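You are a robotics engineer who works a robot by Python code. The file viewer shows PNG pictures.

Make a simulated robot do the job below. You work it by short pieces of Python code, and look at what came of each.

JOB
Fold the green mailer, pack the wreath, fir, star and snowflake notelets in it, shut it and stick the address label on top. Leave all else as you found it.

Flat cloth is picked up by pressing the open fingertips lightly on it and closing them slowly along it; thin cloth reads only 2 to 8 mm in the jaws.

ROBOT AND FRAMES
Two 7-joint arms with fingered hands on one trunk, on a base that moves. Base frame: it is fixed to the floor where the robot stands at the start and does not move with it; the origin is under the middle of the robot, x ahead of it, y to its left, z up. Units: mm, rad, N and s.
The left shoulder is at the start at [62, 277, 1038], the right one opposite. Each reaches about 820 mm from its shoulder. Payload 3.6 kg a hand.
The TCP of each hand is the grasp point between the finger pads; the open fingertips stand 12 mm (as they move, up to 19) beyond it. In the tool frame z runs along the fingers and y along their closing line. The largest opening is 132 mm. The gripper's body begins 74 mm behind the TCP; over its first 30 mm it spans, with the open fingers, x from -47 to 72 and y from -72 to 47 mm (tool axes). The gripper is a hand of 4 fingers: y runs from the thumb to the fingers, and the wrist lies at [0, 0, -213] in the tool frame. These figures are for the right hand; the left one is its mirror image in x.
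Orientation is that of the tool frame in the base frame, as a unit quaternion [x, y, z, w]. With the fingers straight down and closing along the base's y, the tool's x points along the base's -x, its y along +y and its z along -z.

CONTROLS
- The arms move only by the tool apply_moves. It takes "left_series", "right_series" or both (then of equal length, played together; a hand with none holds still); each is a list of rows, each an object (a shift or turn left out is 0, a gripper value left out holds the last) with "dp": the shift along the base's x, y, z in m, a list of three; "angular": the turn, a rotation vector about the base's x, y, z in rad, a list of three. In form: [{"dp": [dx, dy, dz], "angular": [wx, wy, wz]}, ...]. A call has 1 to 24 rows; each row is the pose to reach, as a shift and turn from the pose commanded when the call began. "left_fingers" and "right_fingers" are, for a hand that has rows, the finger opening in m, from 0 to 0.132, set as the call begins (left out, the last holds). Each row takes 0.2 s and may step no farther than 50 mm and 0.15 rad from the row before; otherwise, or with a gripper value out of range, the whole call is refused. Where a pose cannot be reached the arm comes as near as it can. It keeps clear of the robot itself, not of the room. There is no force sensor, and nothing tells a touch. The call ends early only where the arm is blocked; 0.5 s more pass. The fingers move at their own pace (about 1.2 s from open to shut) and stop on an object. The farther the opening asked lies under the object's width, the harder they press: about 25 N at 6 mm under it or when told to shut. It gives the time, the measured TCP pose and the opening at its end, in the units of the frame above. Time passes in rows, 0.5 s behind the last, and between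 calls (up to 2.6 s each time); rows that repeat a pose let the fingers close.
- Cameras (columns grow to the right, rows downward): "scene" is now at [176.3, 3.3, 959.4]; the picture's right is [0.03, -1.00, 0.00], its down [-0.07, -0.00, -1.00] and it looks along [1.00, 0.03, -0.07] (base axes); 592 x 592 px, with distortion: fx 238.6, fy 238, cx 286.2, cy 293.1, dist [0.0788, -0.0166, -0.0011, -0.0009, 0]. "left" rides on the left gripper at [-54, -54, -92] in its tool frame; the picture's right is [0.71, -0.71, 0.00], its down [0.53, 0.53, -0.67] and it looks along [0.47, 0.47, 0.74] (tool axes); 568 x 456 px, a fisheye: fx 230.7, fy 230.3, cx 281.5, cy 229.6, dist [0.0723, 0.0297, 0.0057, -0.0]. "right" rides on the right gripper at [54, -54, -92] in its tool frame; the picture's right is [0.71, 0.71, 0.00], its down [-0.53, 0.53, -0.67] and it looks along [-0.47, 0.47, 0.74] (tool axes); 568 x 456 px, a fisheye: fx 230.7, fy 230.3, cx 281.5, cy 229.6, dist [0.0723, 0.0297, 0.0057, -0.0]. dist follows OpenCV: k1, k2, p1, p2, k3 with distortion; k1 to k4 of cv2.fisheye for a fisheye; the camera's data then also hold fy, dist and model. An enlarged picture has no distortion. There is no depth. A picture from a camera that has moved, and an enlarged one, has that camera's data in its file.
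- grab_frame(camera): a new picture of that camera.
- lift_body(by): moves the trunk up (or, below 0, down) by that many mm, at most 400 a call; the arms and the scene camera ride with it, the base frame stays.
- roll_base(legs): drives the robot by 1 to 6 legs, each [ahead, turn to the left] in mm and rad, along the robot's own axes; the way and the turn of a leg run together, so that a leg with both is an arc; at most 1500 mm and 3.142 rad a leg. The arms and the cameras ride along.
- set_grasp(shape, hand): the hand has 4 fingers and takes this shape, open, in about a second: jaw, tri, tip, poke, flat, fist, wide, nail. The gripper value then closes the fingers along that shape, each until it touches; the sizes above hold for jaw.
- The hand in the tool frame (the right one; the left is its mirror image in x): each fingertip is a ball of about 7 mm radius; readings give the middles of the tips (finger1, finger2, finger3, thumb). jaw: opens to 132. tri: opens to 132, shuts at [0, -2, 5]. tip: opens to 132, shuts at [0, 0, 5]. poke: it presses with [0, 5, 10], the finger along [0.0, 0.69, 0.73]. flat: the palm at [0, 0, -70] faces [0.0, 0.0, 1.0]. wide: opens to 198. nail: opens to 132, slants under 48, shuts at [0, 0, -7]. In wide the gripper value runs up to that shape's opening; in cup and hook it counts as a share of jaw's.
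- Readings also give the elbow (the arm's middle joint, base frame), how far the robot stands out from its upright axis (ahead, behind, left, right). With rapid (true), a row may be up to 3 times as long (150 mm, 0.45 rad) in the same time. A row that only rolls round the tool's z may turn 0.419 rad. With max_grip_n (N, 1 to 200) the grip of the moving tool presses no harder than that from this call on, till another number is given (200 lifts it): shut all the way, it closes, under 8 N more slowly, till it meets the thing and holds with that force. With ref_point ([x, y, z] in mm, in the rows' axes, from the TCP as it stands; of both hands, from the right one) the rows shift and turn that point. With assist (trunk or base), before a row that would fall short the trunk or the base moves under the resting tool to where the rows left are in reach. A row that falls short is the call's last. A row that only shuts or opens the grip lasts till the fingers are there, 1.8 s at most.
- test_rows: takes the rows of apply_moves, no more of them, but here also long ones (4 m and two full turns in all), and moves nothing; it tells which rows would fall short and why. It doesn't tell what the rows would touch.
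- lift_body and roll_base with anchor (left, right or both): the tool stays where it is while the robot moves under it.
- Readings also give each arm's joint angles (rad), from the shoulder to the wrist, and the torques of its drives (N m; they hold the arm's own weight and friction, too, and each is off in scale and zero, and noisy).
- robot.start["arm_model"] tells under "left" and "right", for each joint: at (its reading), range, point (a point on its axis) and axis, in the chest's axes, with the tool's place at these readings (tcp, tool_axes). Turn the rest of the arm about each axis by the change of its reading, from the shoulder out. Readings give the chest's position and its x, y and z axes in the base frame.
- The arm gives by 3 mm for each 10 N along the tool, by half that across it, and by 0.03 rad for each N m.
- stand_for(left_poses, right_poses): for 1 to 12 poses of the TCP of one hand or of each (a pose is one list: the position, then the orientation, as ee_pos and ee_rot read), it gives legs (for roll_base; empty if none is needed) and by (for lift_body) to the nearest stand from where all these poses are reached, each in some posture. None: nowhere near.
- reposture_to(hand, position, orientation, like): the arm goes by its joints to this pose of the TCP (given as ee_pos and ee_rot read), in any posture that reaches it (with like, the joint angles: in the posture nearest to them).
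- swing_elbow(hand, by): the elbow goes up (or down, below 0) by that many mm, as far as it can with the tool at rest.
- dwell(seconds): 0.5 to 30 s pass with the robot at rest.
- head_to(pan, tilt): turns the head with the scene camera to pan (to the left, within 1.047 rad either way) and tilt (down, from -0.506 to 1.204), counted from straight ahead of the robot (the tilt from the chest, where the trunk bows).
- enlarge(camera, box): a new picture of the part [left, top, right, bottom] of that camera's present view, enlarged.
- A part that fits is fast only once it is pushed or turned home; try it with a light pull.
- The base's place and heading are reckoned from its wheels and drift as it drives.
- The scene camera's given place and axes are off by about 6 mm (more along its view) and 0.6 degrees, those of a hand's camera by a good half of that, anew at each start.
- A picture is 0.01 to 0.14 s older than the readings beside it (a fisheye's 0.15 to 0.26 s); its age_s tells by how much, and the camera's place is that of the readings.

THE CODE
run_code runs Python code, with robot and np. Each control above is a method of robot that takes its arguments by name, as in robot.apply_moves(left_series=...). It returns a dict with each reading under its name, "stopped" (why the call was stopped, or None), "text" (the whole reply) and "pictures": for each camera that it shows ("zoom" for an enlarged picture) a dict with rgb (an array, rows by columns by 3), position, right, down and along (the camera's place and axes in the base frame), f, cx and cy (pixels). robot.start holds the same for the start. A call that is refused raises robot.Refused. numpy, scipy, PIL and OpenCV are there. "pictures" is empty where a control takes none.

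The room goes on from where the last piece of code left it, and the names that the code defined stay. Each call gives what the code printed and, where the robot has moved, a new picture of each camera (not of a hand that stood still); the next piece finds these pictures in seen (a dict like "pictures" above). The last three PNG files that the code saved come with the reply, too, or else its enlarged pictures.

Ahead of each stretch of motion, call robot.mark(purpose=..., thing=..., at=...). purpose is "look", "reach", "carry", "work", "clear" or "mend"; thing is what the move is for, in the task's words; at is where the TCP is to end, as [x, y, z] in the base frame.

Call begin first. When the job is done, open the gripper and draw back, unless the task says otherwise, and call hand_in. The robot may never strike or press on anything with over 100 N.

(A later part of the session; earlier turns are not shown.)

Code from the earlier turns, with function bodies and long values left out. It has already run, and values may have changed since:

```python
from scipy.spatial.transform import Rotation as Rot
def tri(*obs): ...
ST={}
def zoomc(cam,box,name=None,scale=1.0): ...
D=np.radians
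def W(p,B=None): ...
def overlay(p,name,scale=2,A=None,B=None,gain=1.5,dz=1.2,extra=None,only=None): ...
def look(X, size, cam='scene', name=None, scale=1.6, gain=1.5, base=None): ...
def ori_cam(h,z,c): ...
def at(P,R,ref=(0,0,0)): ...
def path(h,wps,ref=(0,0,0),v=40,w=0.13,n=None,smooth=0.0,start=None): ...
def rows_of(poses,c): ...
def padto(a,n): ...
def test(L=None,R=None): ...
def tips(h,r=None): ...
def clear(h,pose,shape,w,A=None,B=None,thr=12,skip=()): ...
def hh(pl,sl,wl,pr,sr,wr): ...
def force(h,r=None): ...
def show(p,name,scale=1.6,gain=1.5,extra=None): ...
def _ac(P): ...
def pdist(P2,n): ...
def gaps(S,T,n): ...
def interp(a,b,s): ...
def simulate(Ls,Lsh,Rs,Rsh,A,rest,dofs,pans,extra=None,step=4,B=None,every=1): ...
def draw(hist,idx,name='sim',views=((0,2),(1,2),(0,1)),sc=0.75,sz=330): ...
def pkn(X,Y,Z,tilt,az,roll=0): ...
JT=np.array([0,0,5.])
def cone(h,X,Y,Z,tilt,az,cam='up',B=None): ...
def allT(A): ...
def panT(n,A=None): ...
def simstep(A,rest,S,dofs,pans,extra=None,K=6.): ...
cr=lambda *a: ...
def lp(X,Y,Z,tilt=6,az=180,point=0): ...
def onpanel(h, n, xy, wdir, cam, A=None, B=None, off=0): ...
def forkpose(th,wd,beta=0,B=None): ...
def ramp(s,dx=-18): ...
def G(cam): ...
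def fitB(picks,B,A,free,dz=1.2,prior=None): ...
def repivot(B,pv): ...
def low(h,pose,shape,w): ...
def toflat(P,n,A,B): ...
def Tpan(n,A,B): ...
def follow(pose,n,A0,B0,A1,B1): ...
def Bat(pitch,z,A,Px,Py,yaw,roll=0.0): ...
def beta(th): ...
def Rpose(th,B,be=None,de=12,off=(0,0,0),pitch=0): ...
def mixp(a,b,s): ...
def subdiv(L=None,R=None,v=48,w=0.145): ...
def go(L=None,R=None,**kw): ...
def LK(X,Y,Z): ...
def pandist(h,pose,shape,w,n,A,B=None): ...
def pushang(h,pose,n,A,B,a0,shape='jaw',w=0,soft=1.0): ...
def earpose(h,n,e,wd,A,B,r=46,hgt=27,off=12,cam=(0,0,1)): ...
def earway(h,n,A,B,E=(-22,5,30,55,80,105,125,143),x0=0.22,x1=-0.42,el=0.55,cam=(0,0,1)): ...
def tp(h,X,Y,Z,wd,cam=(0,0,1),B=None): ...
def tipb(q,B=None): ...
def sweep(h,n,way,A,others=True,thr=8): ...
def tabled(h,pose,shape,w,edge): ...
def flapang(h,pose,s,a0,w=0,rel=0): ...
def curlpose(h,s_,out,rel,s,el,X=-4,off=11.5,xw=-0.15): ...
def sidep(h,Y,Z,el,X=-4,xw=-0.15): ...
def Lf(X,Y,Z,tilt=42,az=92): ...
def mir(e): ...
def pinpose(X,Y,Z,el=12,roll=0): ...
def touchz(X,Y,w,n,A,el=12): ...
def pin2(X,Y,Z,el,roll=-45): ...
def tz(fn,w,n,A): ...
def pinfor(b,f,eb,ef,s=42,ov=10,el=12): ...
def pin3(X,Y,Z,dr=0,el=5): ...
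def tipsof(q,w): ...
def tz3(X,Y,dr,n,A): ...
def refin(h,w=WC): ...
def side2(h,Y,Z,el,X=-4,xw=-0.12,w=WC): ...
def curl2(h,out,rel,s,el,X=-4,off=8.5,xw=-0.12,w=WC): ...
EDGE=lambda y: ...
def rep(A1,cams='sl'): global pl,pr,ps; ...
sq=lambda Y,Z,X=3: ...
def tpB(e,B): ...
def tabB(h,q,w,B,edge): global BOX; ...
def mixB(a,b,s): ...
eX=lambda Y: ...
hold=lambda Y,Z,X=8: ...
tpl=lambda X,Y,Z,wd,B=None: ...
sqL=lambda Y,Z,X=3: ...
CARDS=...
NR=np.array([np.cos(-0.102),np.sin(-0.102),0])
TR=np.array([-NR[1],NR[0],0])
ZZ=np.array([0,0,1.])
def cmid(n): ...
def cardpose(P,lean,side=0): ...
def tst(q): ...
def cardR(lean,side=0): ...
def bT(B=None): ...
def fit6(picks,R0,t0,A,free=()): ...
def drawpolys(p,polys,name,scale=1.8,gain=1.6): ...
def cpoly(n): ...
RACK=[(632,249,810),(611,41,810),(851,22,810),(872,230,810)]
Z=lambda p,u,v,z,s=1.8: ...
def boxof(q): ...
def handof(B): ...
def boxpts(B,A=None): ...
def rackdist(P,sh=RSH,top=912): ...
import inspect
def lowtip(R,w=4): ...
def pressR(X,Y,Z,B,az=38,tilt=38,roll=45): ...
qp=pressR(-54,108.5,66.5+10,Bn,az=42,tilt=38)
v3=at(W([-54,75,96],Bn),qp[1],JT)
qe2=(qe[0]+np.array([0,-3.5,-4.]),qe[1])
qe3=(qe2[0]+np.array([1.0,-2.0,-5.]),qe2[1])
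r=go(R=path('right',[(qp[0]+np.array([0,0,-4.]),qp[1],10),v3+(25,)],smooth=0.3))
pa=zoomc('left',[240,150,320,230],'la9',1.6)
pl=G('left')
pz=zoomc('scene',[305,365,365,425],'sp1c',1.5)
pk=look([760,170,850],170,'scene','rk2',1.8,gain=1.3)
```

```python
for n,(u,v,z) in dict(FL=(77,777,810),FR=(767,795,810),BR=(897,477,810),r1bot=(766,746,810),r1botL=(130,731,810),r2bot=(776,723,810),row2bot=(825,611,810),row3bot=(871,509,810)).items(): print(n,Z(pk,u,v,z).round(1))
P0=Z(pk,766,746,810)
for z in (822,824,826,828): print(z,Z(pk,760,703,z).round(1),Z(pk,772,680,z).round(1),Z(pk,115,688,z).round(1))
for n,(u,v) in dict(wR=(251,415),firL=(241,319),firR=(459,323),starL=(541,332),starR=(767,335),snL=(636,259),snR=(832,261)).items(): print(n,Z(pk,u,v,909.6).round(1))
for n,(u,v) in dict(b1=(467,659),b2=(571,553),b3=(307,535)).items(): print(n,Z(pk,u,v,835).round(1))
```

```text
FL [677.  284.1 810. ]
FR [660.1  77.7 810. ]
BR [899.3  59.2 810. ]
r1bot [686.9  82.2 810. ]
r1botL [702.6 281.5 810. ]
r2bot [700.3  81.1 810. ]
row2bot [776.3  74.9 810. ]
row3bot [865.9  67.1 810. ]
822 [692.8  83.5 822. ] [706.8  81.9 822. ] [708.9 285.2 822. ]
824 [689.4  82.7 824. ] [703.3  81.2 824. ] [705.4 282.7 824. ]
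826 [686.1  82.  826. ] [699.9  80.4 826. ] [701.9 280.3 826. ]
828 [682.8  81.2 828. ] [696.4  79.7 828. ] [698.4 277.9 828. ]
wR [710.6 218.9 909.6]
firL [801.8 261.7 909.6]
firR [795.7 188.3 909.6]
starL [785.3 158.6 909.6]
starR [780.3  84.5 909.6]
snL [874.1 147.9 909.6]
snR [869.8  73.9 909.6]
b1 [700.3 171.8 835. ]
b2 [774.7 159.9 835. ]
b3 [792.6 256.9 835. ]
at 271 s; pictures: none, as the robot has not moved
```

```python
NR2=np.array([np.cos(-0.085),np.sin(-0.085),0]); TR2=np.cross(ZZ,NR2)
def cardR2(lean,side=0):
    wd=-np.sin(D(lean))*NR2+np.cos(D(lean))*(np.sin(D(side))*TR2+np.cos(D(side))*ZZ); return ori_cam('left',-wd,-NR2)
def cp2(P,lean,side=0): return at(P,cardR2(lean,side),JT)
def lowtip(R,w=0): return np.array([[5.3,0,5.3],[0,5.3,5.3],[-5.3,0,5.3],[0,-5.3,5.3]])@R.T
BOX=dict(x=491,y=-175.5,z=801.,yaw=0.0)
Prail=np.array([697.8,108,818.3]); qrail=cp2(Prail,4); qra=cp2(Prail+[-2,0,26],4)
qL0=ST['cmd_left'][:2]
l1=(qL0[0]+np.array([-4,0,62.]),qL0[1]); l2=at([540,40,905],mixp(qL0,qra,0.45)[1],JT); l3=at([640,105,875],mixp(qL0,qra,0.95)[1],JT)
PL=path('left',[l1+(24,),l2,l3,qra+(25,)],v=40,w=0.2,smooth=0.5)
Rr=sidep('right',109,80,66,X=-10,xw=-0.05)[1]; T=lowtip(Rr); qr1=(W([-10,-108,66.5+7+10])-T[T[:,2].argsort()[:2]].mean(0),Rr)
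r2=at(W([-50,10,103]),mixp(qr1,ST['cmd_right'],0.5)[1],JT); r3=at(W([-25,-75,98]),mixp(qr1,ST['cmd_right'],0.05)[1],JT)
PR=path('right',[r2,r3,qr1+(20,)],v=30,smooth=0.6)
n=max(len(PL),len(PR)); PL=padto(PL,n); PR=padto(PR,n)
for a,b in zip(PL,PR): print((a[0]+a[1]@JT).round(),clear('left',a,'jaw',50,thr=12),'|',tipb(b).round(),hh(a,'jaw',50,b,'jaw',0)[0],clear('right',b,'jaw',0,thr=10))
test(PL,PR)
for n,ln in (('wreath',3),('fir',5),('star',10),('snowflake',36),('bow',3)):
    q=cp2(cmid(n)-[0,0,12],ln); print(n,robot.test_rows(left_series=rows_of(PL[::3]+[qra,q],ST['cmd_left']))['text'].split('\n')[0][:250])
```

```text
[518. -65. 842.] {'lid:f1': 10.8, 'ebL:f2': 11.4, 'outL:f2': 8.9, 'inL:th': 7.5, 'dL:f2': 4.4} | [-52.  46.  99.] 30.3 {}
[517. -64. 865.] {'outL:f2': 9.4, 'spL:f2': 9.4, 'spL:th': 7.3, 'inL:th': 7.0, 'dL:f2': 3.7} | [-49.  17. 102.] 24.2 {}
[518. -54. 882.] {'outL:th': 8.3, 'spL:f1': 11.3, 'spL:th': 5.7, 'inL:f1': 11.3, 'inL:th': 5.7, 'dL:f2': 1.2} | [-43. -12. 102.] 40.1 {}
[524. -27. 890.] {'dL:f2': 2.0, 'dL:body': 9.9} | [-35. -41. 100.] 62.2 {}
[531.   2. 896.] {} | [-27. -67.  98.] 107.9 {}
[539.  30. 902.] {} | [-18. -88.  92.] 161.9 {}
[557.  51. 900.] {} | [ -10. -105.   85.] 211.4 {'outR:f2': 9.4, 'outR:f3': 9.0, 'spR:f2': 9.0, 'spR:f3': 8.6, 'inR:f2': 9.2, 'inR:f3': 8.7}
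[582.  67. 892.] {} | [ -10. -105.   85.] 243.4 {'outR:f2': 9.4, 'outR:f3': 9.0, 'spR:f2': 9.0, 'spR:f3': 8.6, 'inR:f2': 9.2, 'inR:f3': 8.7}
[607.  83. 885.] {} | [ -10. -105.   85.] 277.6 {'outR:f2': 9.4, 'outR:f3': 9.0, 'spR:f2': 9.0, 'spR:f3': 8.6, 'inR:f2': 9.2, 'inR:f3': 8.7}
[631.  98. 877.] {} | [ -10. -105.   85.] 312.9 {'outR:f2': 9.4, 'outR:f3': 9.0, 'spR:f2': 9.0, 'spR:f3': 8.6, 'inR:f2': 9.2, 'inR:f3': 8.7}
[654. 105. 867.] {} | [ -10. -105.   85.] 327.8 {'outR:f2': 9.4, 'outR:f3': 9.0, 'spR:f2': 9.0, 'spR:f3': 8.6, 'inR:f2': 9.2, 'inR:f3': 8.7}
[675. 107. 856.] {} | [ -10. -105.   85.] 336.5 {'outR:f2': 9.4, 'outR:f3': 9.0, 'spR:f2': 9.0, 'spR:f3': 8.6, 'inR:f2': 9.2, 'inR:f3': 8.7}
[696. 108. 844.] {} | [ -10. -105.   85.] 346.2 {'outR:f2': 9.4, 'outR:f3': 9.0, 'spR:f2': 9.0, 'spR:f3': 8.6, 'inR:f2': 9.2, 'inR:f3': 8.7}
13 rows: left hand would fall short: row 12, 13 (row 12: joint 7 at its end (1 is at the shoulder); short by 17.0 mm and 0.017 rad; another posture of the arm reaches the last pose; with assist the robot looks for a place from which the rows are in reach)
left fingertips at the last pose, as now bent (base frame): [[670.0, 86.0, 844.0], [717.0, 83.0, 847.0], [722.0, 130.0, 847.0], [674.0, 134.0, 844.0]]
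right fingertips at the last pose, as now bent (base frame): [[484.0, -277.0, 888.0], [484.0, -284.0, 884.0], [476.0, -284.0, 883.0], [477.0, -278.0, 887.0]]
wreath left hand would fall short: row 5, 6, 7 (row 5: joint 7 at its end (1 is at the shoulder); short by 34.0 mm and 0.07 rad; another posture of the arm reaches the last pose; with assist the robot looks for a place from which the rows are in reach)
fir left hand would fall short: row 5, 6, 7 (row 5: joint 7 at its end (1 is at the shoulder); short by 34.0 mm and 0.07 rad; another posture of the arm reaches the last pose; with assist the robot looks for a place from which the rows are in reach)
star left hand would fall short: row 5, 6, 7 (row 5: joint 7 at its end (1 is at the shoulder); short by 34.0 mm and 0.07 rad; another posture of the arm reaches the last pose; with assist the robot looks for a place from which the rows are in reach)
snowflake left hand would fall short: row 5, 6, 7 (row 5: joint 7 at its end (1 is at the shoulder); short by 34.0 mm and 0.07 rad; another posture of the arm reaches the last pose; with assist the robot looks for a place from which the rows are in reach)
bow left hand would fall short: row 5, 6, 7 (row 5: joint 7 at its end (1 is at the shoulder); short by 34.0 mm and 0.07 rad; another posture of the arm reaches the last pose; with assist the robot looks for a place from which the rows are in reach)
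at 271 s; pictures: scene
```

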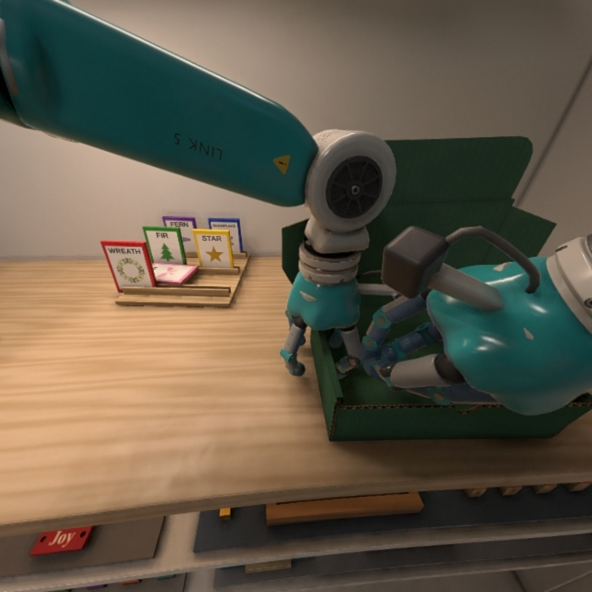

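```python
def cardR2(lean,side=0,cam='back'):
    wd=-np.sin(D(lean))*NR2+np.cos(D(lean))*(np.sin(D(side))*TR2+np.cos(D(side))*ZZ); return ori_cam('left',-wd,dict(back=NR2,right=-TR2,left=TR2,front=-NR2)[cam])
def cp2(P,lean,side=0,cam='back'): return at(P,cardR2(lean,side,cam),JT)
def plc(Y,Z,el,X=0,xw=0.0): e=D(el); return tp('left',X,Y,Z,(xw,np.cos(e),np.sin(e)),cam=(0,np.sin(e),-np.cos(e)))
qrail=cp2(Prail,4,cam='right'); qra=cp2(Prail+[-2,0,26],4,cam='right')
l0=(qL0[0]+np.array([-14,0,22.]),qL0[1]); l1=(qL0[0]+np.array([-22,2,66.]),qL0[1]); l2=at([510,60,905],mixp(qL0,qra,0.45)[1],JT); l3=at([590,118,888],mixp(qL0,qra,0.95)[1],JT)
PL=path('left',[l0+(16,),l1+(24,),l2,l3,qra+(32,)],v=42,w=0.2,smooth=0.5)
PR=path('right',[r2,r3,qr1+(20,)],v=30,smooth=0.6)
n=max(len(PL),len(PR)); PL=padto(PL,n); PR=padto(PR,n)
for a,b in zip(PL,PR): print((a[0]+a[1]@JT).round(),clear('left',a,'jaw',52,thr=12),'|',tipb(b).round(),hh(a,'jaw',52,b,'jaw',0)[0])
test(PL,PR)
def tseq(qs): return robot.test_rows(left_series=rows_of(qs,ST['cmd_left']))['text'].split('\n')[0][:250]
for n,ln in (('wreath',25),('fir',25),('star',25),('snowflake',35)):
    q=cp2(cmid(n)-[0,0,16],ln); print(n,tseq([l2,qra,q,(q[0]+np.array([0,0,30]),q[1]),plc(60,150,75),plc(15,55,62),plc(25,22,62)]))
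for Y,Z_,el in ((15,55,62),(18,30,62),(28,22,62),(20,55,70),(30,22,70)): print(Y,Z_,el,clear('left',plc(Y,Z_,el),'jaw',46,thr=14))
```

```text
[511. -65. 833.] {'efL:th': 11.7, 'outL:f2': 9.5, 'inL:th': 8.1} | [-52.  46.  99.] 25.2
[505. -64. 849.] {'efL:th': 11.2, 'outL:f2': 9.9, 'inL:th': 7.7} | [-49.  17. 102.] 8.7
[500. -63. 870.] {'spL:th': 6.1, 'inL:th': 6.1} | [-43. -12. 102.] 21.7
[499. -46. 887.] {'outL:th': 10.3, 'spL:th': 9.8, 'inL:th': 9.9} | [-35. -41. 100.] 44.0
[503.  -9. 894.] {} | [-27. -67.  98.] 87.5
[507.  30. 900.] {} | [-18. -88.  92.] 141.5
[521.  64. 902.] {} | [ -10. -105.   85.] 191.5
[550.  89. 897.] {} | [ -10. -105.   85.] 221.5
[582. 110. 889.] {} | [ -10. -105.   85.] 250.7
[611. 116. 879.] {} | [ -10. -105.   85.] 267.9
[639. 113. 868.] {} | [ -10. -105.   85.] 279.7
[668. 111. 856.] {} | [ -10. -105.   85.] 293.7
[696. 108. 844.] {} | [ -10. -105.   85.] 309.8
13 rows: every row is in reach
wreath left hand would fall short: row 5, 6, 7 (row 5: joint 7 at its end (1 is at the shoulder); short by 72.0 mm and 0.942 rad; another posture of the arm reaches the last pose; with assist the robot looks for a place from which the rows are in reach)
fir left hand would fall short: row 5, 6, 7 (row 5: joint 7 at its end (1 is at the shoulder); short by 87.0 mm and 1.012 rad; another posture of the arm reaches the last pose; with assist the robot looks for a place from which the rows are in reach)
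star left hand would fall short: row 5, 6, 7 (row 5: joint 7 at its end (1 is at the shoulder); short by 70.0 mm and 1.012 rad; another posture of the arm reaches the last pose; with assist the robot looks for a place from which the rows are in reach)
snowflake left hand would fall short: row 5, 6, 7 (row 5: joint 7 at its end (1 is at the shoulder); short by 96.0 mm and 1.134 rad; another posture of the arm reaches the last pose; with assist the robot looks for a place from which the rows are in reach)
15 55 62 {}
18 30 62 {'base:f1': 11.5, 'base:th': 11.5}
28 22 62 {'base:f1': 3.5, 'base:th': 3.5, 'spL:f1': 11.7, 'spL:th': 11.7, 'inL:f1': 11.7, 'inL:th': 11.7}
20 55 70 {}
30 22 70 {'base:f1': 6.2, 'base:th': 6.2}
at 271 s; pictures: scene
```

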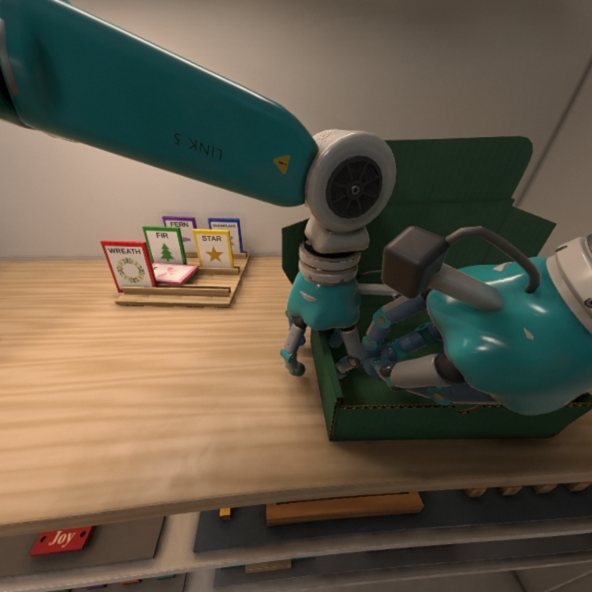

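```python
def rows_unw(poses,c):
    out=[];prev=np.zeros(3)
    for p,R in [x[:2] for x in poses]:
        v=Rot.from_matrix(R@c[1].T).as_rotvec(); a=np.linalg.norm(v)
        if a>1e-6:
            cands=[v,v*(1-2*np.pi/a)]; v=min(cands,key=lambda x:np.linalg.norm(x-prev))
        prev=v; out.append({'dp':((p-c[0])/1000).round(6).tolist(),'angular':v.round(6).tolist()})
    return out
def tseq(qs,h='left'): return robot.test_rows(**{h+'_series':rows_unw(qs,ST['cmd_'+h])})['text'].split('\n')[0][:250]
for n,ln in (('wreath',25),('fir',25),('star',25),('snowflake',35)):
    q=cp2(cmid(n)-[0,0,16],ln); qu=(q[0]+np.array([0,0,30]),q[1]); qb=plc(60,150,75)
    print(n,tseq([l2,qra,q,qu,mixp(qu,qb,0.33),mixp(qu,qb,0.66),qb,plc(15,55,62),plc(25,22,62)]))
```

```text
wreath every row is in reach
fir every row is in reach
star every row is in reach
snowflake every row is in reach
at 271 s; pictures: scene
```

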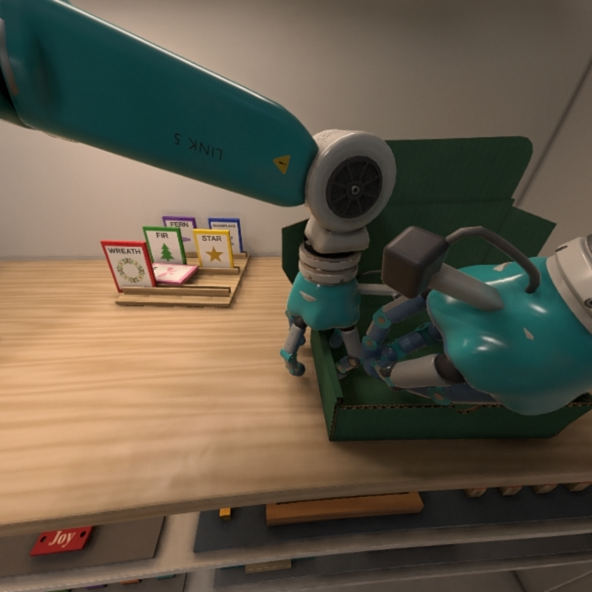

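```python
PL2=[qL0]*2+PL; PR2=padto(PR,len(PL2))
print([hh(a,'jaw',54,b,'jaw',0)[0] for a,b in zip(PL2,PR2)][:7])
robot.mark(purpose='mend',thing='notelet rack',at=qra[0].round().tolist())
r=go(PL2,PR2)
p2=G('scene'); pl=G('left'); pr=G('right')
overlay(dict(p2,rgb=p2['rgb'].astype(float)),'s',1.8,only=['base','back','front','lid','outL','outR','dL','dR','tuck'])
show(pl,'l',1.6,extra=[[686.7,82.1,825.6],[704,80.5,825.6],[702.3,280.5,825.6],[660.1,77.7,810]])
pa=zoomc('right',[190,90,400,300],'ra',1.6); show(pa,'a',1.6,gain=2.2)
```

```text
[31.5, 28.1, 21.0, 36.6, 51.9, 69.4, 117.5]
15 rows: every row is in reach
left pos [694.9, 108.8, 851.7] err [-0.552  0.77   2.412] rot err [0.002, 0.003, 0.001] w 54.8 elbow [458.8, 282.5, 1142.9] 
   q [1.403, 0.346, -1.475, 0.834, -1.595, 1.248, -1.674] tau [17.89, 4.03, 2.05, -0.64, -0.09, -0.12, 0.05] 
   tips tool [[-33.6, -0.7, 4.7], [0.3, 33.4, 4.5], [33.7, 0.5, 5.5], [0.3, -34.2, 4.6]] 
   tips box [[225.3, 258.2, 47.5], [229.5, 306.1, 47.8], [182.9, 310.3, 43.7], [177.9, 262.4, 44.5]]
right pos [479.1, -281.5, 889.0] err [-1.635  0.729 -1.86 ] rot err [-0.0, -0.005, 0.002] w 0.0 elbow [258.6, -564.1, 1120.4] 
   q [0.567, 1.299, -0.754, 2.086, 1.548, -1.133, 1.574] tau [9.96, 9.59, 7.07, 0.02, 0.29, 0.29, -0.03] 
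   tips tool [[5.9, 0.3, 4.8], [0.0, 5.2, 5.8], [-5.6, -0.5, 6.2], [-0.7, -3.7, 4.9]] 
   tips box [[-7.3, -100.5, 85.5], [-7.9, -107.1, 81.4], [-15.9, -106.7, 80.7], [-14.8, -102.0, 84.2]]
t 275.1 chest [110.0, -0.5, 1182.4] stopped None
at 275 s; pictures: scene, right, left, s.png, l.png, a.png
```

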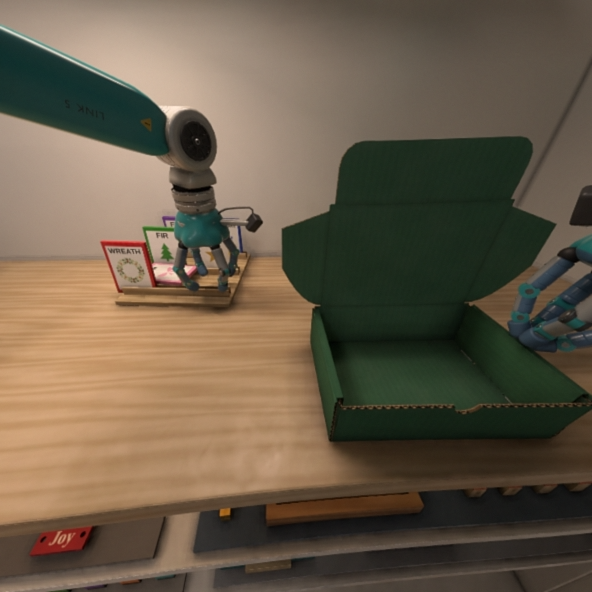

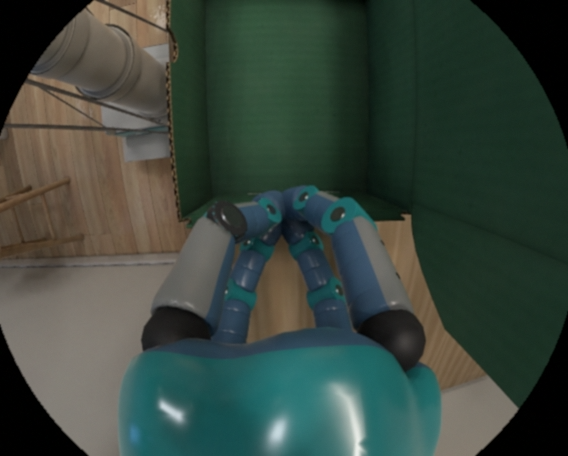

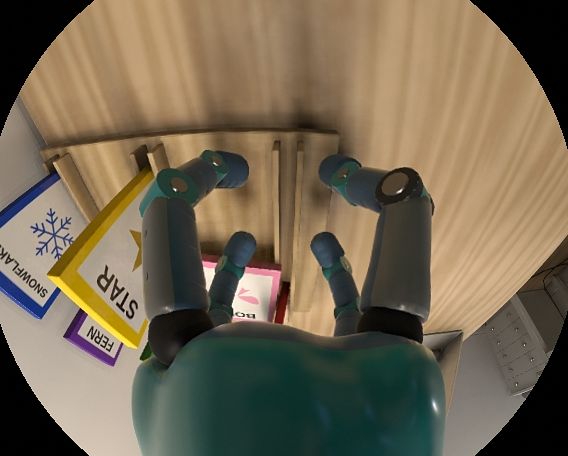

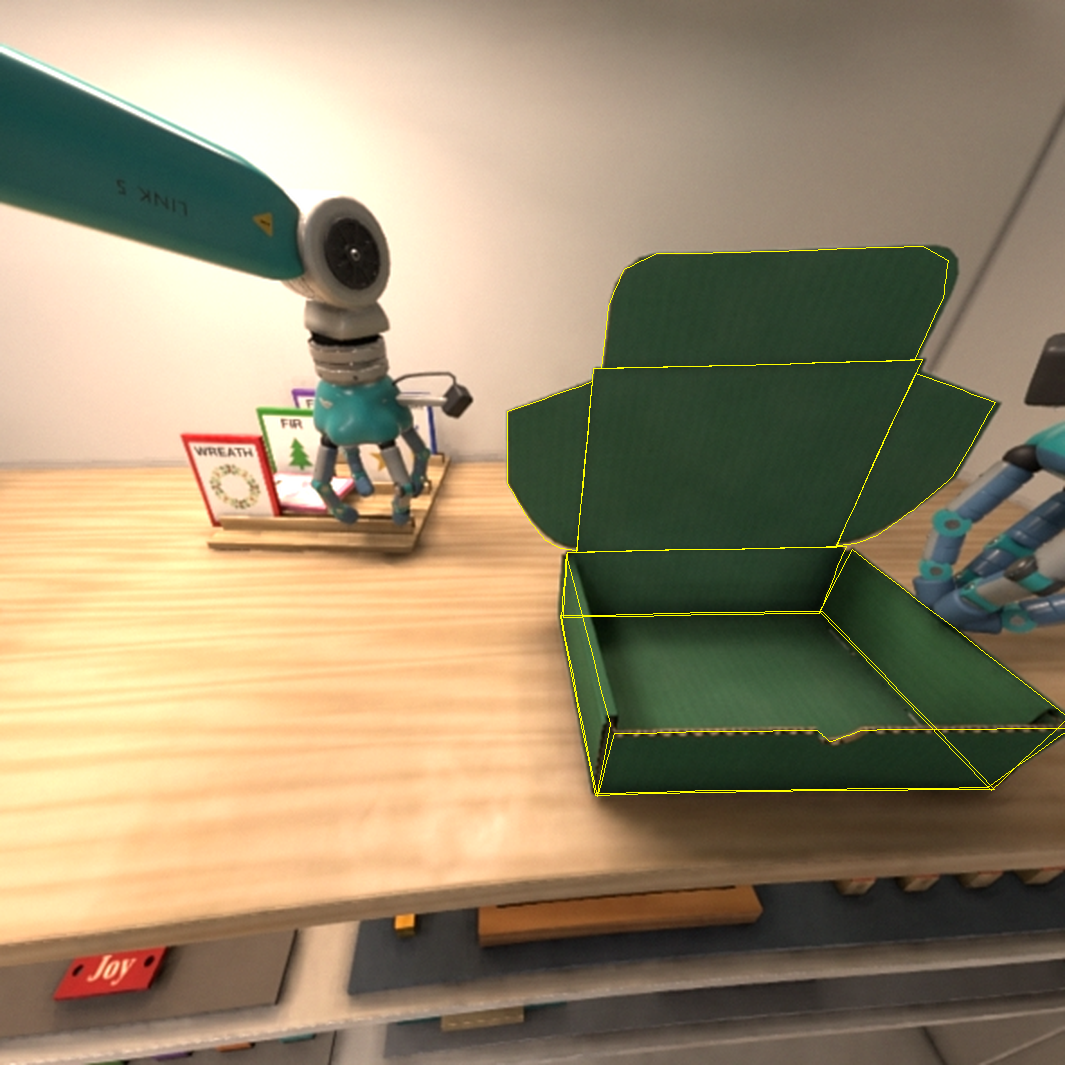

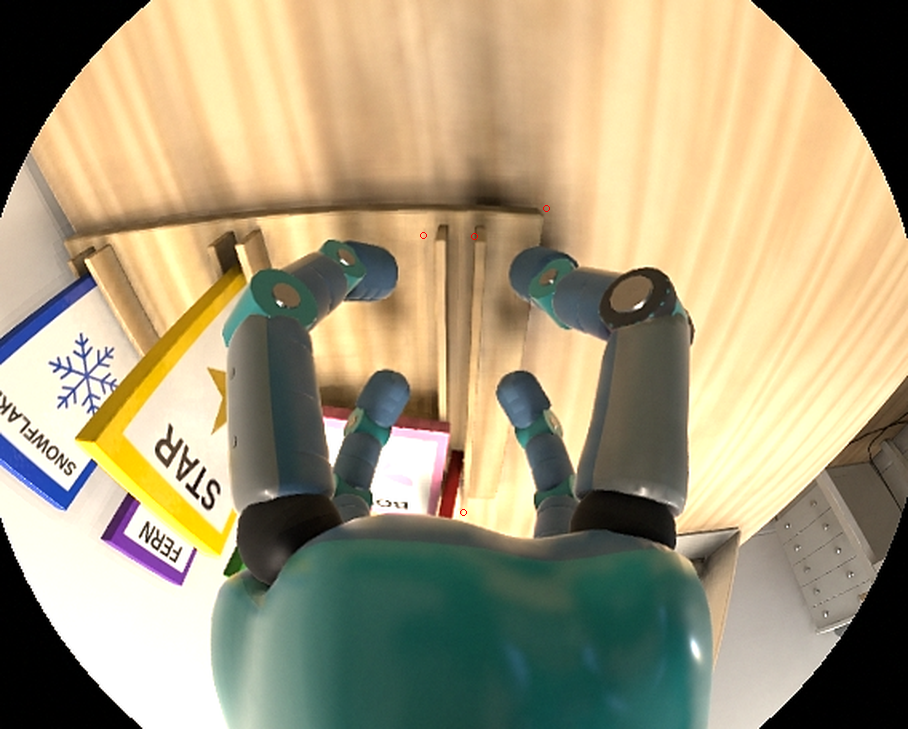

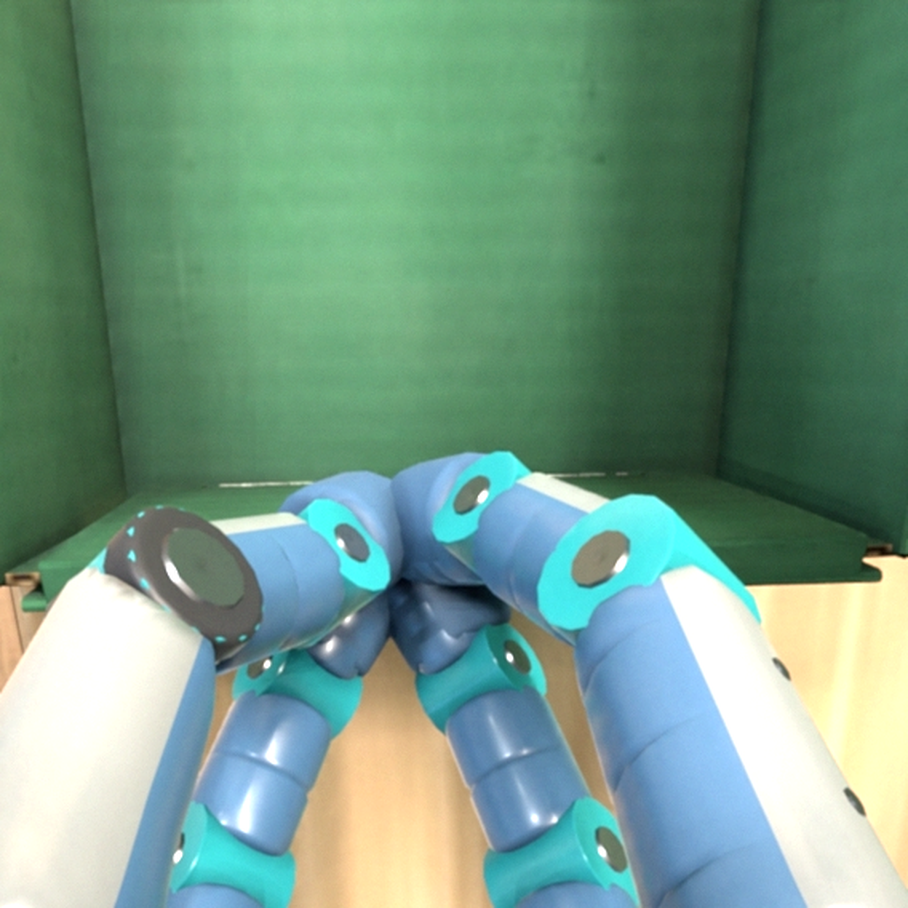

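```python
pb=zoomc('left',[250,115,350,215],'rl',1.6); show(pb,'b',1.6,gain=1.3)
pz=look(W([0,-105,10]),130,'scene','rt2',1.6,gain=2.6)
```

```text
at 275 s; pictures: b.png, rt2.png
```

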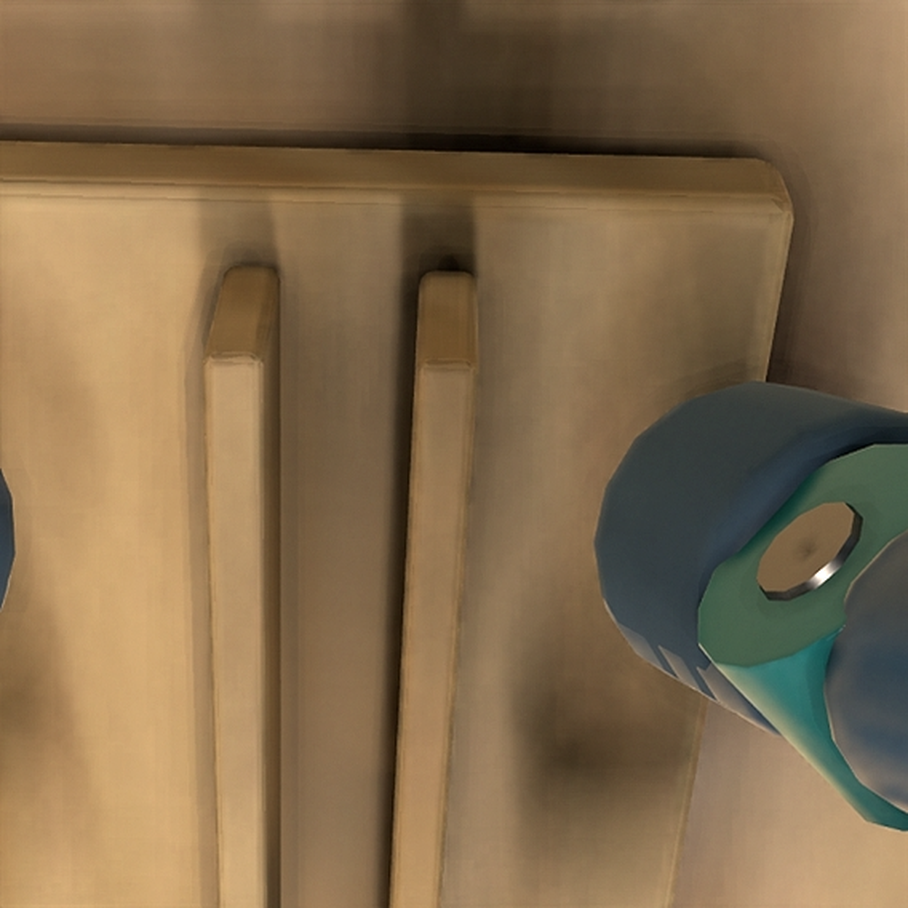

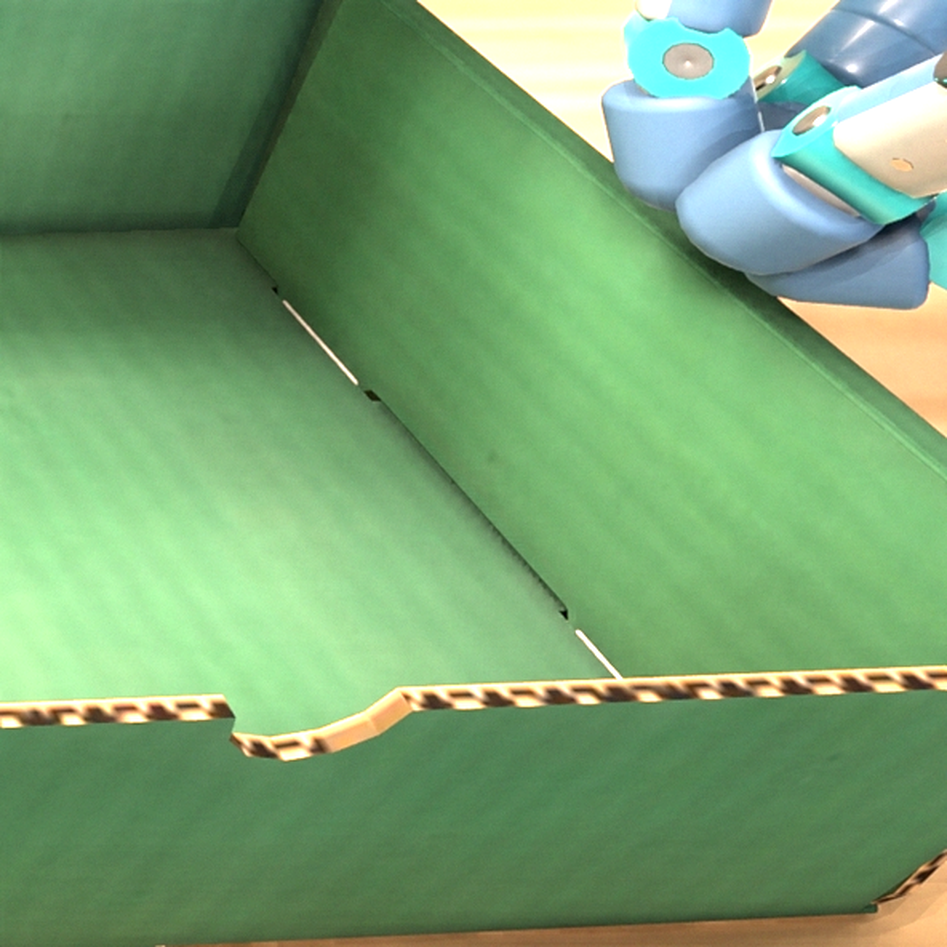

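```python
def T2(*obs): return tri(*[(p,(u+.5)/s-.5,(v+.5)/s-.5) for p,u,v,s in obs])
print(T2((pb,474,366,1.6),(pk,760,703,1.8)),T2((pb,475,275,1.6),(pk,766,746,1.8)),T2((pb,205,357,1.6),(pk,772,680,1.8)),T2((pb,790,208,1.6),(pk,767,795,1.8)),sep='\n')
for u,v in ((474,366),(416,364),(262,359),(205,357),(440,900),(392,900),(265,900),(220,900)): print(Z(pb,u,v,826.5,1.6).round(1))
```

```text
(array([682.781,  82.123, 828.38 ]), [1.0, 1.0])
(array([682.68 ,  82.139, 813.021]), [1.0, 1.0])
(array([699.94 ,  81.407, 826.362]), [1.0, 1.0])
(array([661.33 ,  79.507, 809.634]), [1.5, 1.5])
[682.8  84.  826.5]
[686.5  83.7 826.5]
[696.3  82.8 826.5]
[700.   82.5 826.5]
[686.2 127.  826.5]
[690.  126.9 826.5]
[700.1 126.7 826.5]
[703.7 126.6 826.5]
at 275 s; pictures: none, as the robot has not moved
```

```python
Prail=np.array([693.8,107.5,818.0]); qrail=cp2(Prail,4,cam='right')
qr2=(qr1[0]+np.array([1,-0.5,-5.]),qr1[1]); qr3=(qr1[0]+np.array([1,0,-21.]),qr1[1])
PL=path('left',[qrail+(7,)]); PR=path('right',[qr2+(5,),qr3+(4,)])
robot.mark(purpose='work',thing='top of the right side wall of the green mailer',at=qr3[0].round().tolist())
r=go(PL,PR,lf=42,max_grip_n=200)
print(force('right').round(1),tips('left').round(1))
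G('scene'); pz=look(W([0,-105,10]),130,'scene','rt3',1.6,gain=2.6)
pl=G('left'); show(pl,'l',1.6)
```

```text
6 rows: every row is in reach
left pos [691.6, 108.3, 825.8] err [-1.852  0.77   2.812] rot err [-0.0, -0.0, 0.003] w 40.4 elbow [449.9, 268.7, 1126.4] 
   q [1.367, 0.3, -1.485, 0.763, -1.606, 1.211, -1.703] tau [16.17, 3.64, 1.53, -0.55, 0.07, 0.06, -0.02] 
   tips tool [[-27.6, 0.3, 6.2], [-0.2, 28.4, 5.2], [25.7, 0.3, 4.7], [-0.8, -26.8, 5.0]] 
   tips box [[219.1, 262.9, 20.0], [222.7, 302.0, 21.0], [184.6, 303.6, 18.8], [181.1, 265.8, 18.5]]
right pos [481.4, -281.2, 881.5] err [-0.335  1.029 11.64 ] rot err [0.009, -0.017, 0.005] w 0.0 elbow [255.4, -565.2, 1114.0] 
   q [0.552, 1.285, -0.761, 2.065, 1.531, -1.11, 1.55] tau [0.84, 8.67, -1.3, -2.91, -2.08, -1.01, -0.06] 
   tips tool [[5.9, 0.3, 4.8], [0.7, 3.8, 4.3], [-5.7, -0.2, 4.3], [-0.7, -3.7, 4.9]] 
   tips box [[-5.0, -100.2, 78.1], [-6.1, -106.0, 75.9], [-13.4, -107.4, 74.7], [-12.4, -101.7, 76.7]]
t 276.8 chest [107.0, 1.1, 1182.1] stopped None
[-5.8 -0.3 27.5] [[710.1  87.4 821. ]
 [713.7 126.5 822. ]
 [675.6 128.1 819.8]
 [672.1  90.3 819.5]]
at 277 s; pictures: scene, right, left, rt3.png, l.png
```

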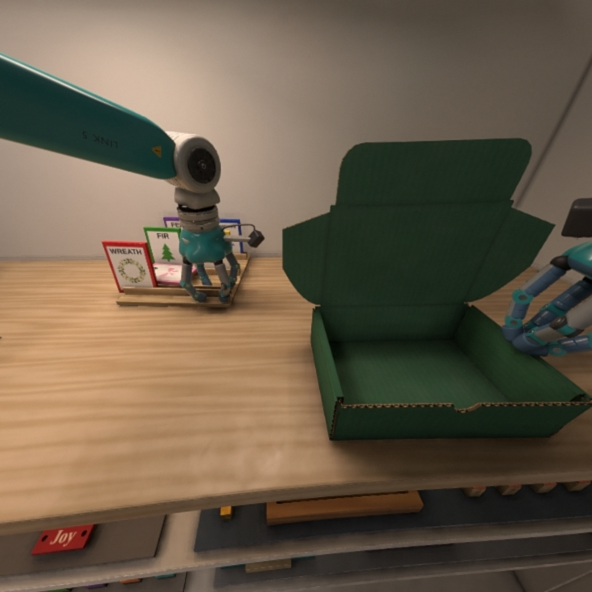

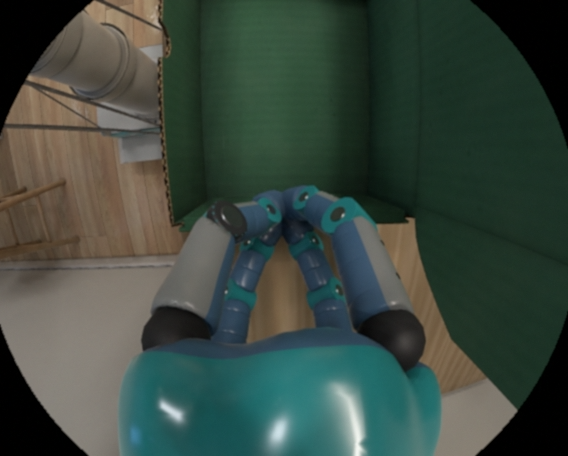

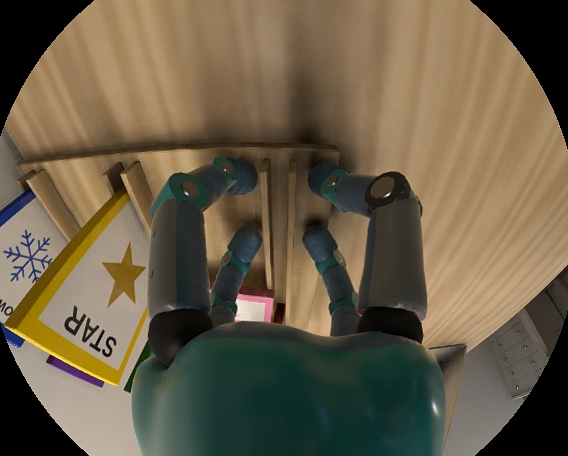

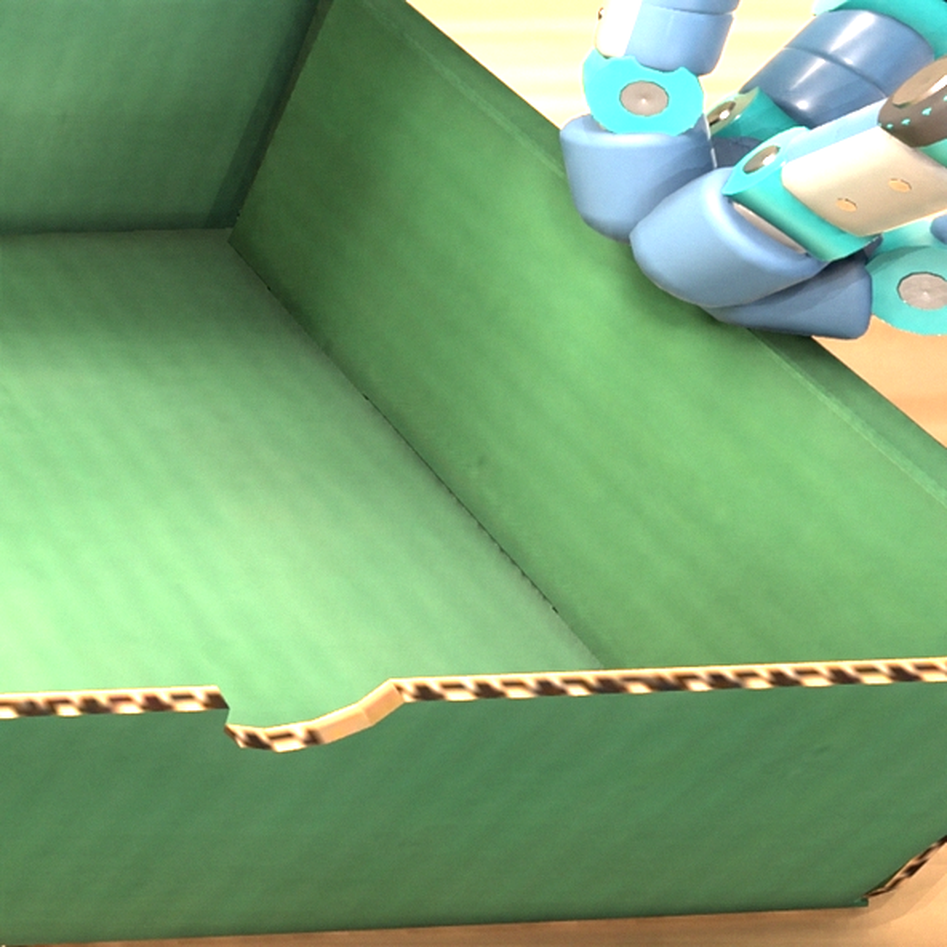

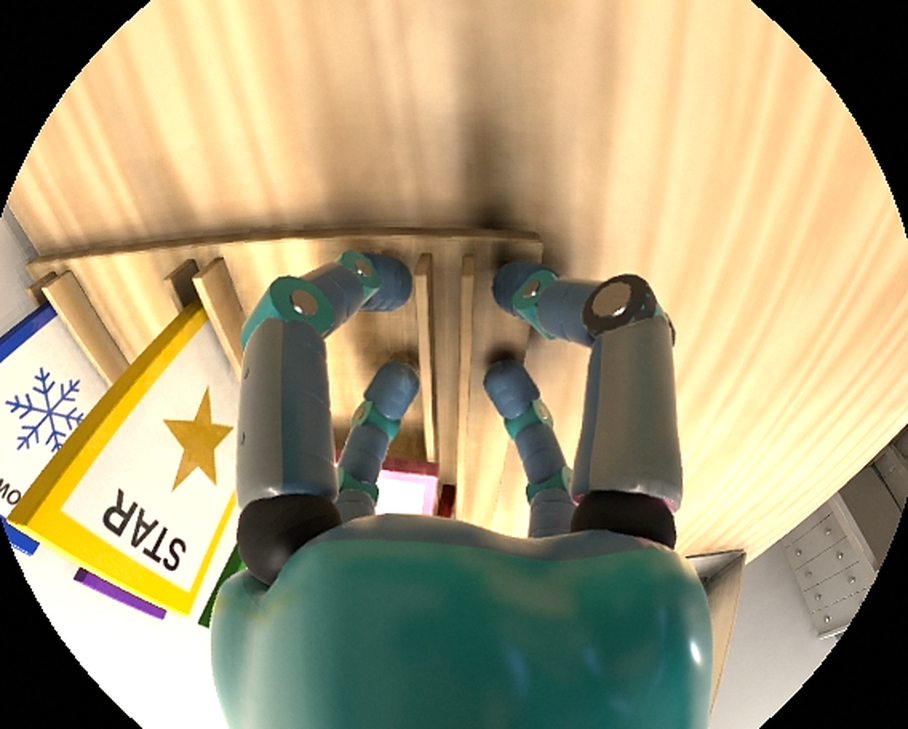

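```python
qpark=(np.array([480,-385,935.]),qr1[1])
PR=path('right',[(qr1[0]+np.array([0,0,4.]),qr1[1],10),qpark+(28,)],smooth=0.5)
robot.mark(purpose='mend',thing='notelet rack',at=qrail[0].round().tolist())
r=go([qrail]*len(PR),PR,lf=0,max_grip_n=12)
print(tips('left').round(1),force('left').round(1))
G('scene'); pz=look(W([0,-105,10]),130,'scene','rt3',1.6,gain=2.6)
pl=G('left'); show(pl,'l',1.6)
```

```text
7 rows: every row is in reach
left pos [694.0, 107.4, 824.4] err [ 0.548 -0.13   1.412] rot err [0.002, 0.001, 0.003] w 23.8 elbow [449.9, 268.7, 1126.4] 
   q [1.367, 0.3, -1.485, 0.764, -1.606, 1.211, -1.702] tau [16.2, 3.78, 1.27, -1.02, 0.0, 0.16, -0.03] 
   tips tool [[-19.4, -0.7, 4.7], [0.2, 18.9, 4.7], [16.7, -0.3, 4.1], [0.1, -17.6, 5.3]] 
   tips box [[215.3, 267.6, 19.6], [217.6, 295.3, 19.7], [192.3, 295.4, 18.5], [189.9, 271.6, 17.2]]
right pos [479.3, -386.2, 934.9] err [-0.7 -1.2 -0.1] rot err [0.002, -0.003, 0.001] w 0.0 elbow [206.6, -586.1, 1184.9] 
   q [0.436, 1.562, -0.592, 1.953, 1.881, -1.145, 1.197] tau [9.08, 12.72, 7.24, -0.69, 0.22, 0.16, -0.02] 
   tips tool [[6.8, -0.4, 4.9], [0.9, 5.2, 5.9], [-6.6, 0.3, 6.5], [0.1, -4.8, 6.0]] 
   tips box [[-6.9, -204.1, 131.7], [-7.1, -211.2, 127.5], [-15.8, -212.4, 125.8], [-14.7, -205.0, 129.7]]
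t 278.8 chest [109.9, -0.6, 1182.9] stopped None
[[706.3  92.1 820.6]
 [708.6 119.8 820.7]
 [683.3 119.9 819.5]
 [680.9  96.1 818.2]] [-0.3 -1.   6.5]
at 279 s; pictures: scene, right, left, rt3.png, l.png
```

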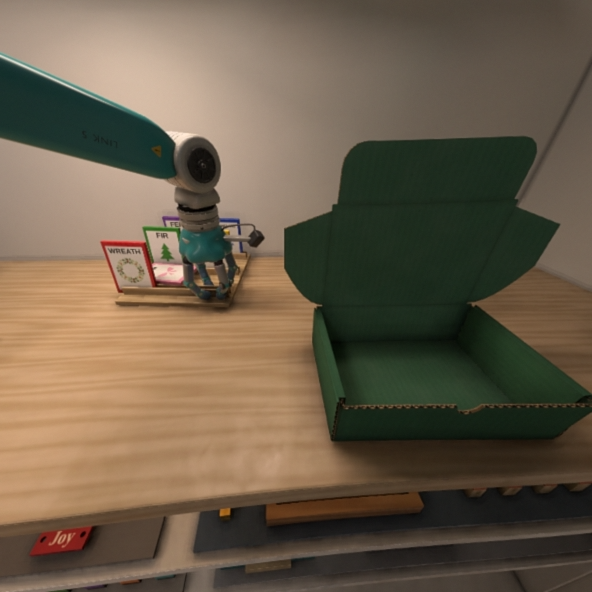

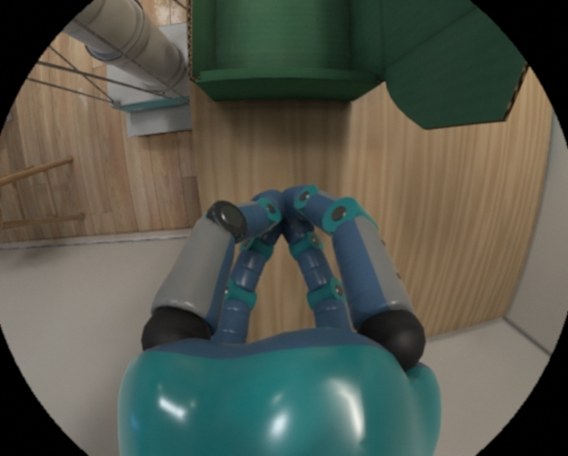

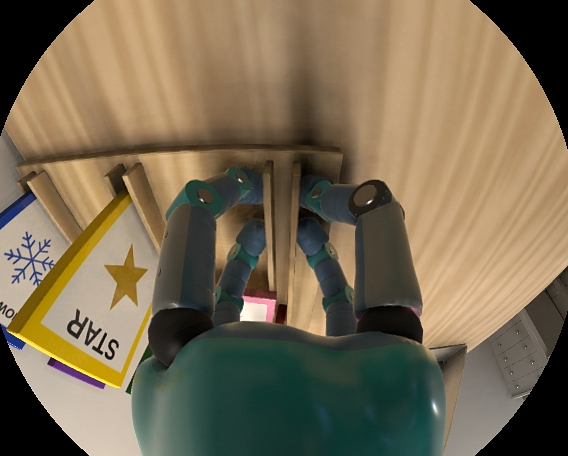

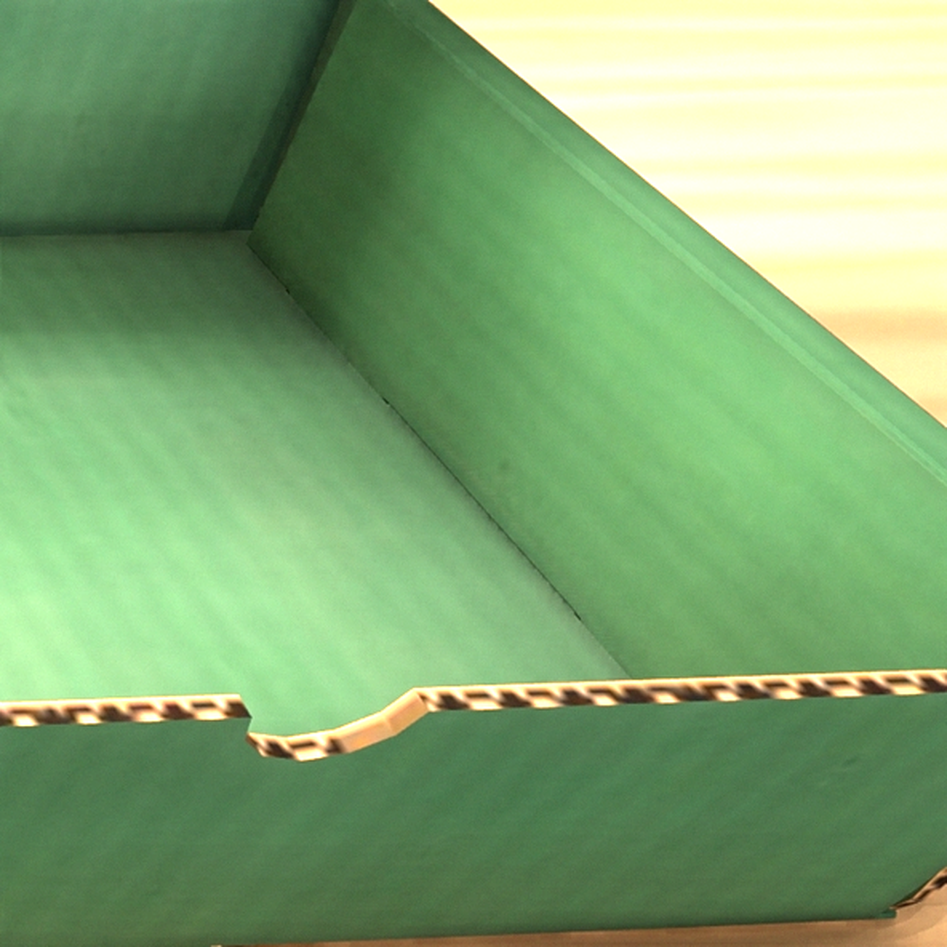

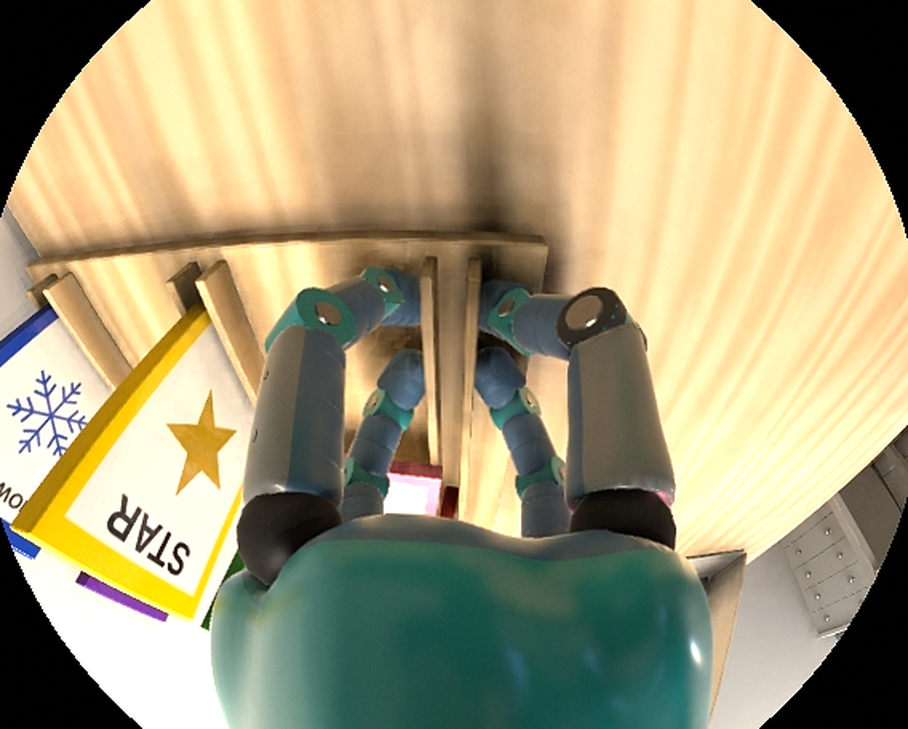

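```python
dv=np.array([-49.5,-37,0.]); ss=[0.5-0.5*np.cos(np.pi*k/10) for k in range(1,11)]
PL=[(qrail[0]+s*dv,qrail[1]) for s in ss]
robot.mark(purpose='mend',thing='notelet rack',at=PL[-1][0].round().tolist())
r=go(PL); print(force('left').round(1))
G('scene'); pk=look([720,140,850],190,'scene','rk3',1.8,gain=1.3)
drawpolys(pk,[RACK]+[cpoly(n) for n in CARDS],'a',1.8,1.3)
```

```text
10 rows: every row is in reach
left pos [647.6, 74.4, 826.0] err [3.648 3.87  3.012] rot err [0.009, -0.0, 0.008] w 23.2 elbow [454.0, 283.1, 1134.0] 
   q [1.377, 0.349, -1.525, 1.052, -1.669, 1.206, -1.438] tau [14.84, -0.98, 2.72, 1.52, 1.11, -0.31, 0.01] 
   tips tool [[-19.4, -0.7, 4.7], [0.2, 18.9, 4.7], [16.0, -0.3, 4.5], [0.7, -16.5, 4.9]] 
   tips box [[169.0, 234.7, 21.1], [171.1, 262.4, 21.3], [146.3, 261.9, 19.8], [144.0, 239.7, 19.2]]
t 281.3 chest [110.2, -0.1, 1182.9] stopped None
[3.1 4.2 8.5]
at 281 s; pictures: scene, left, rk3.png, a.png
```

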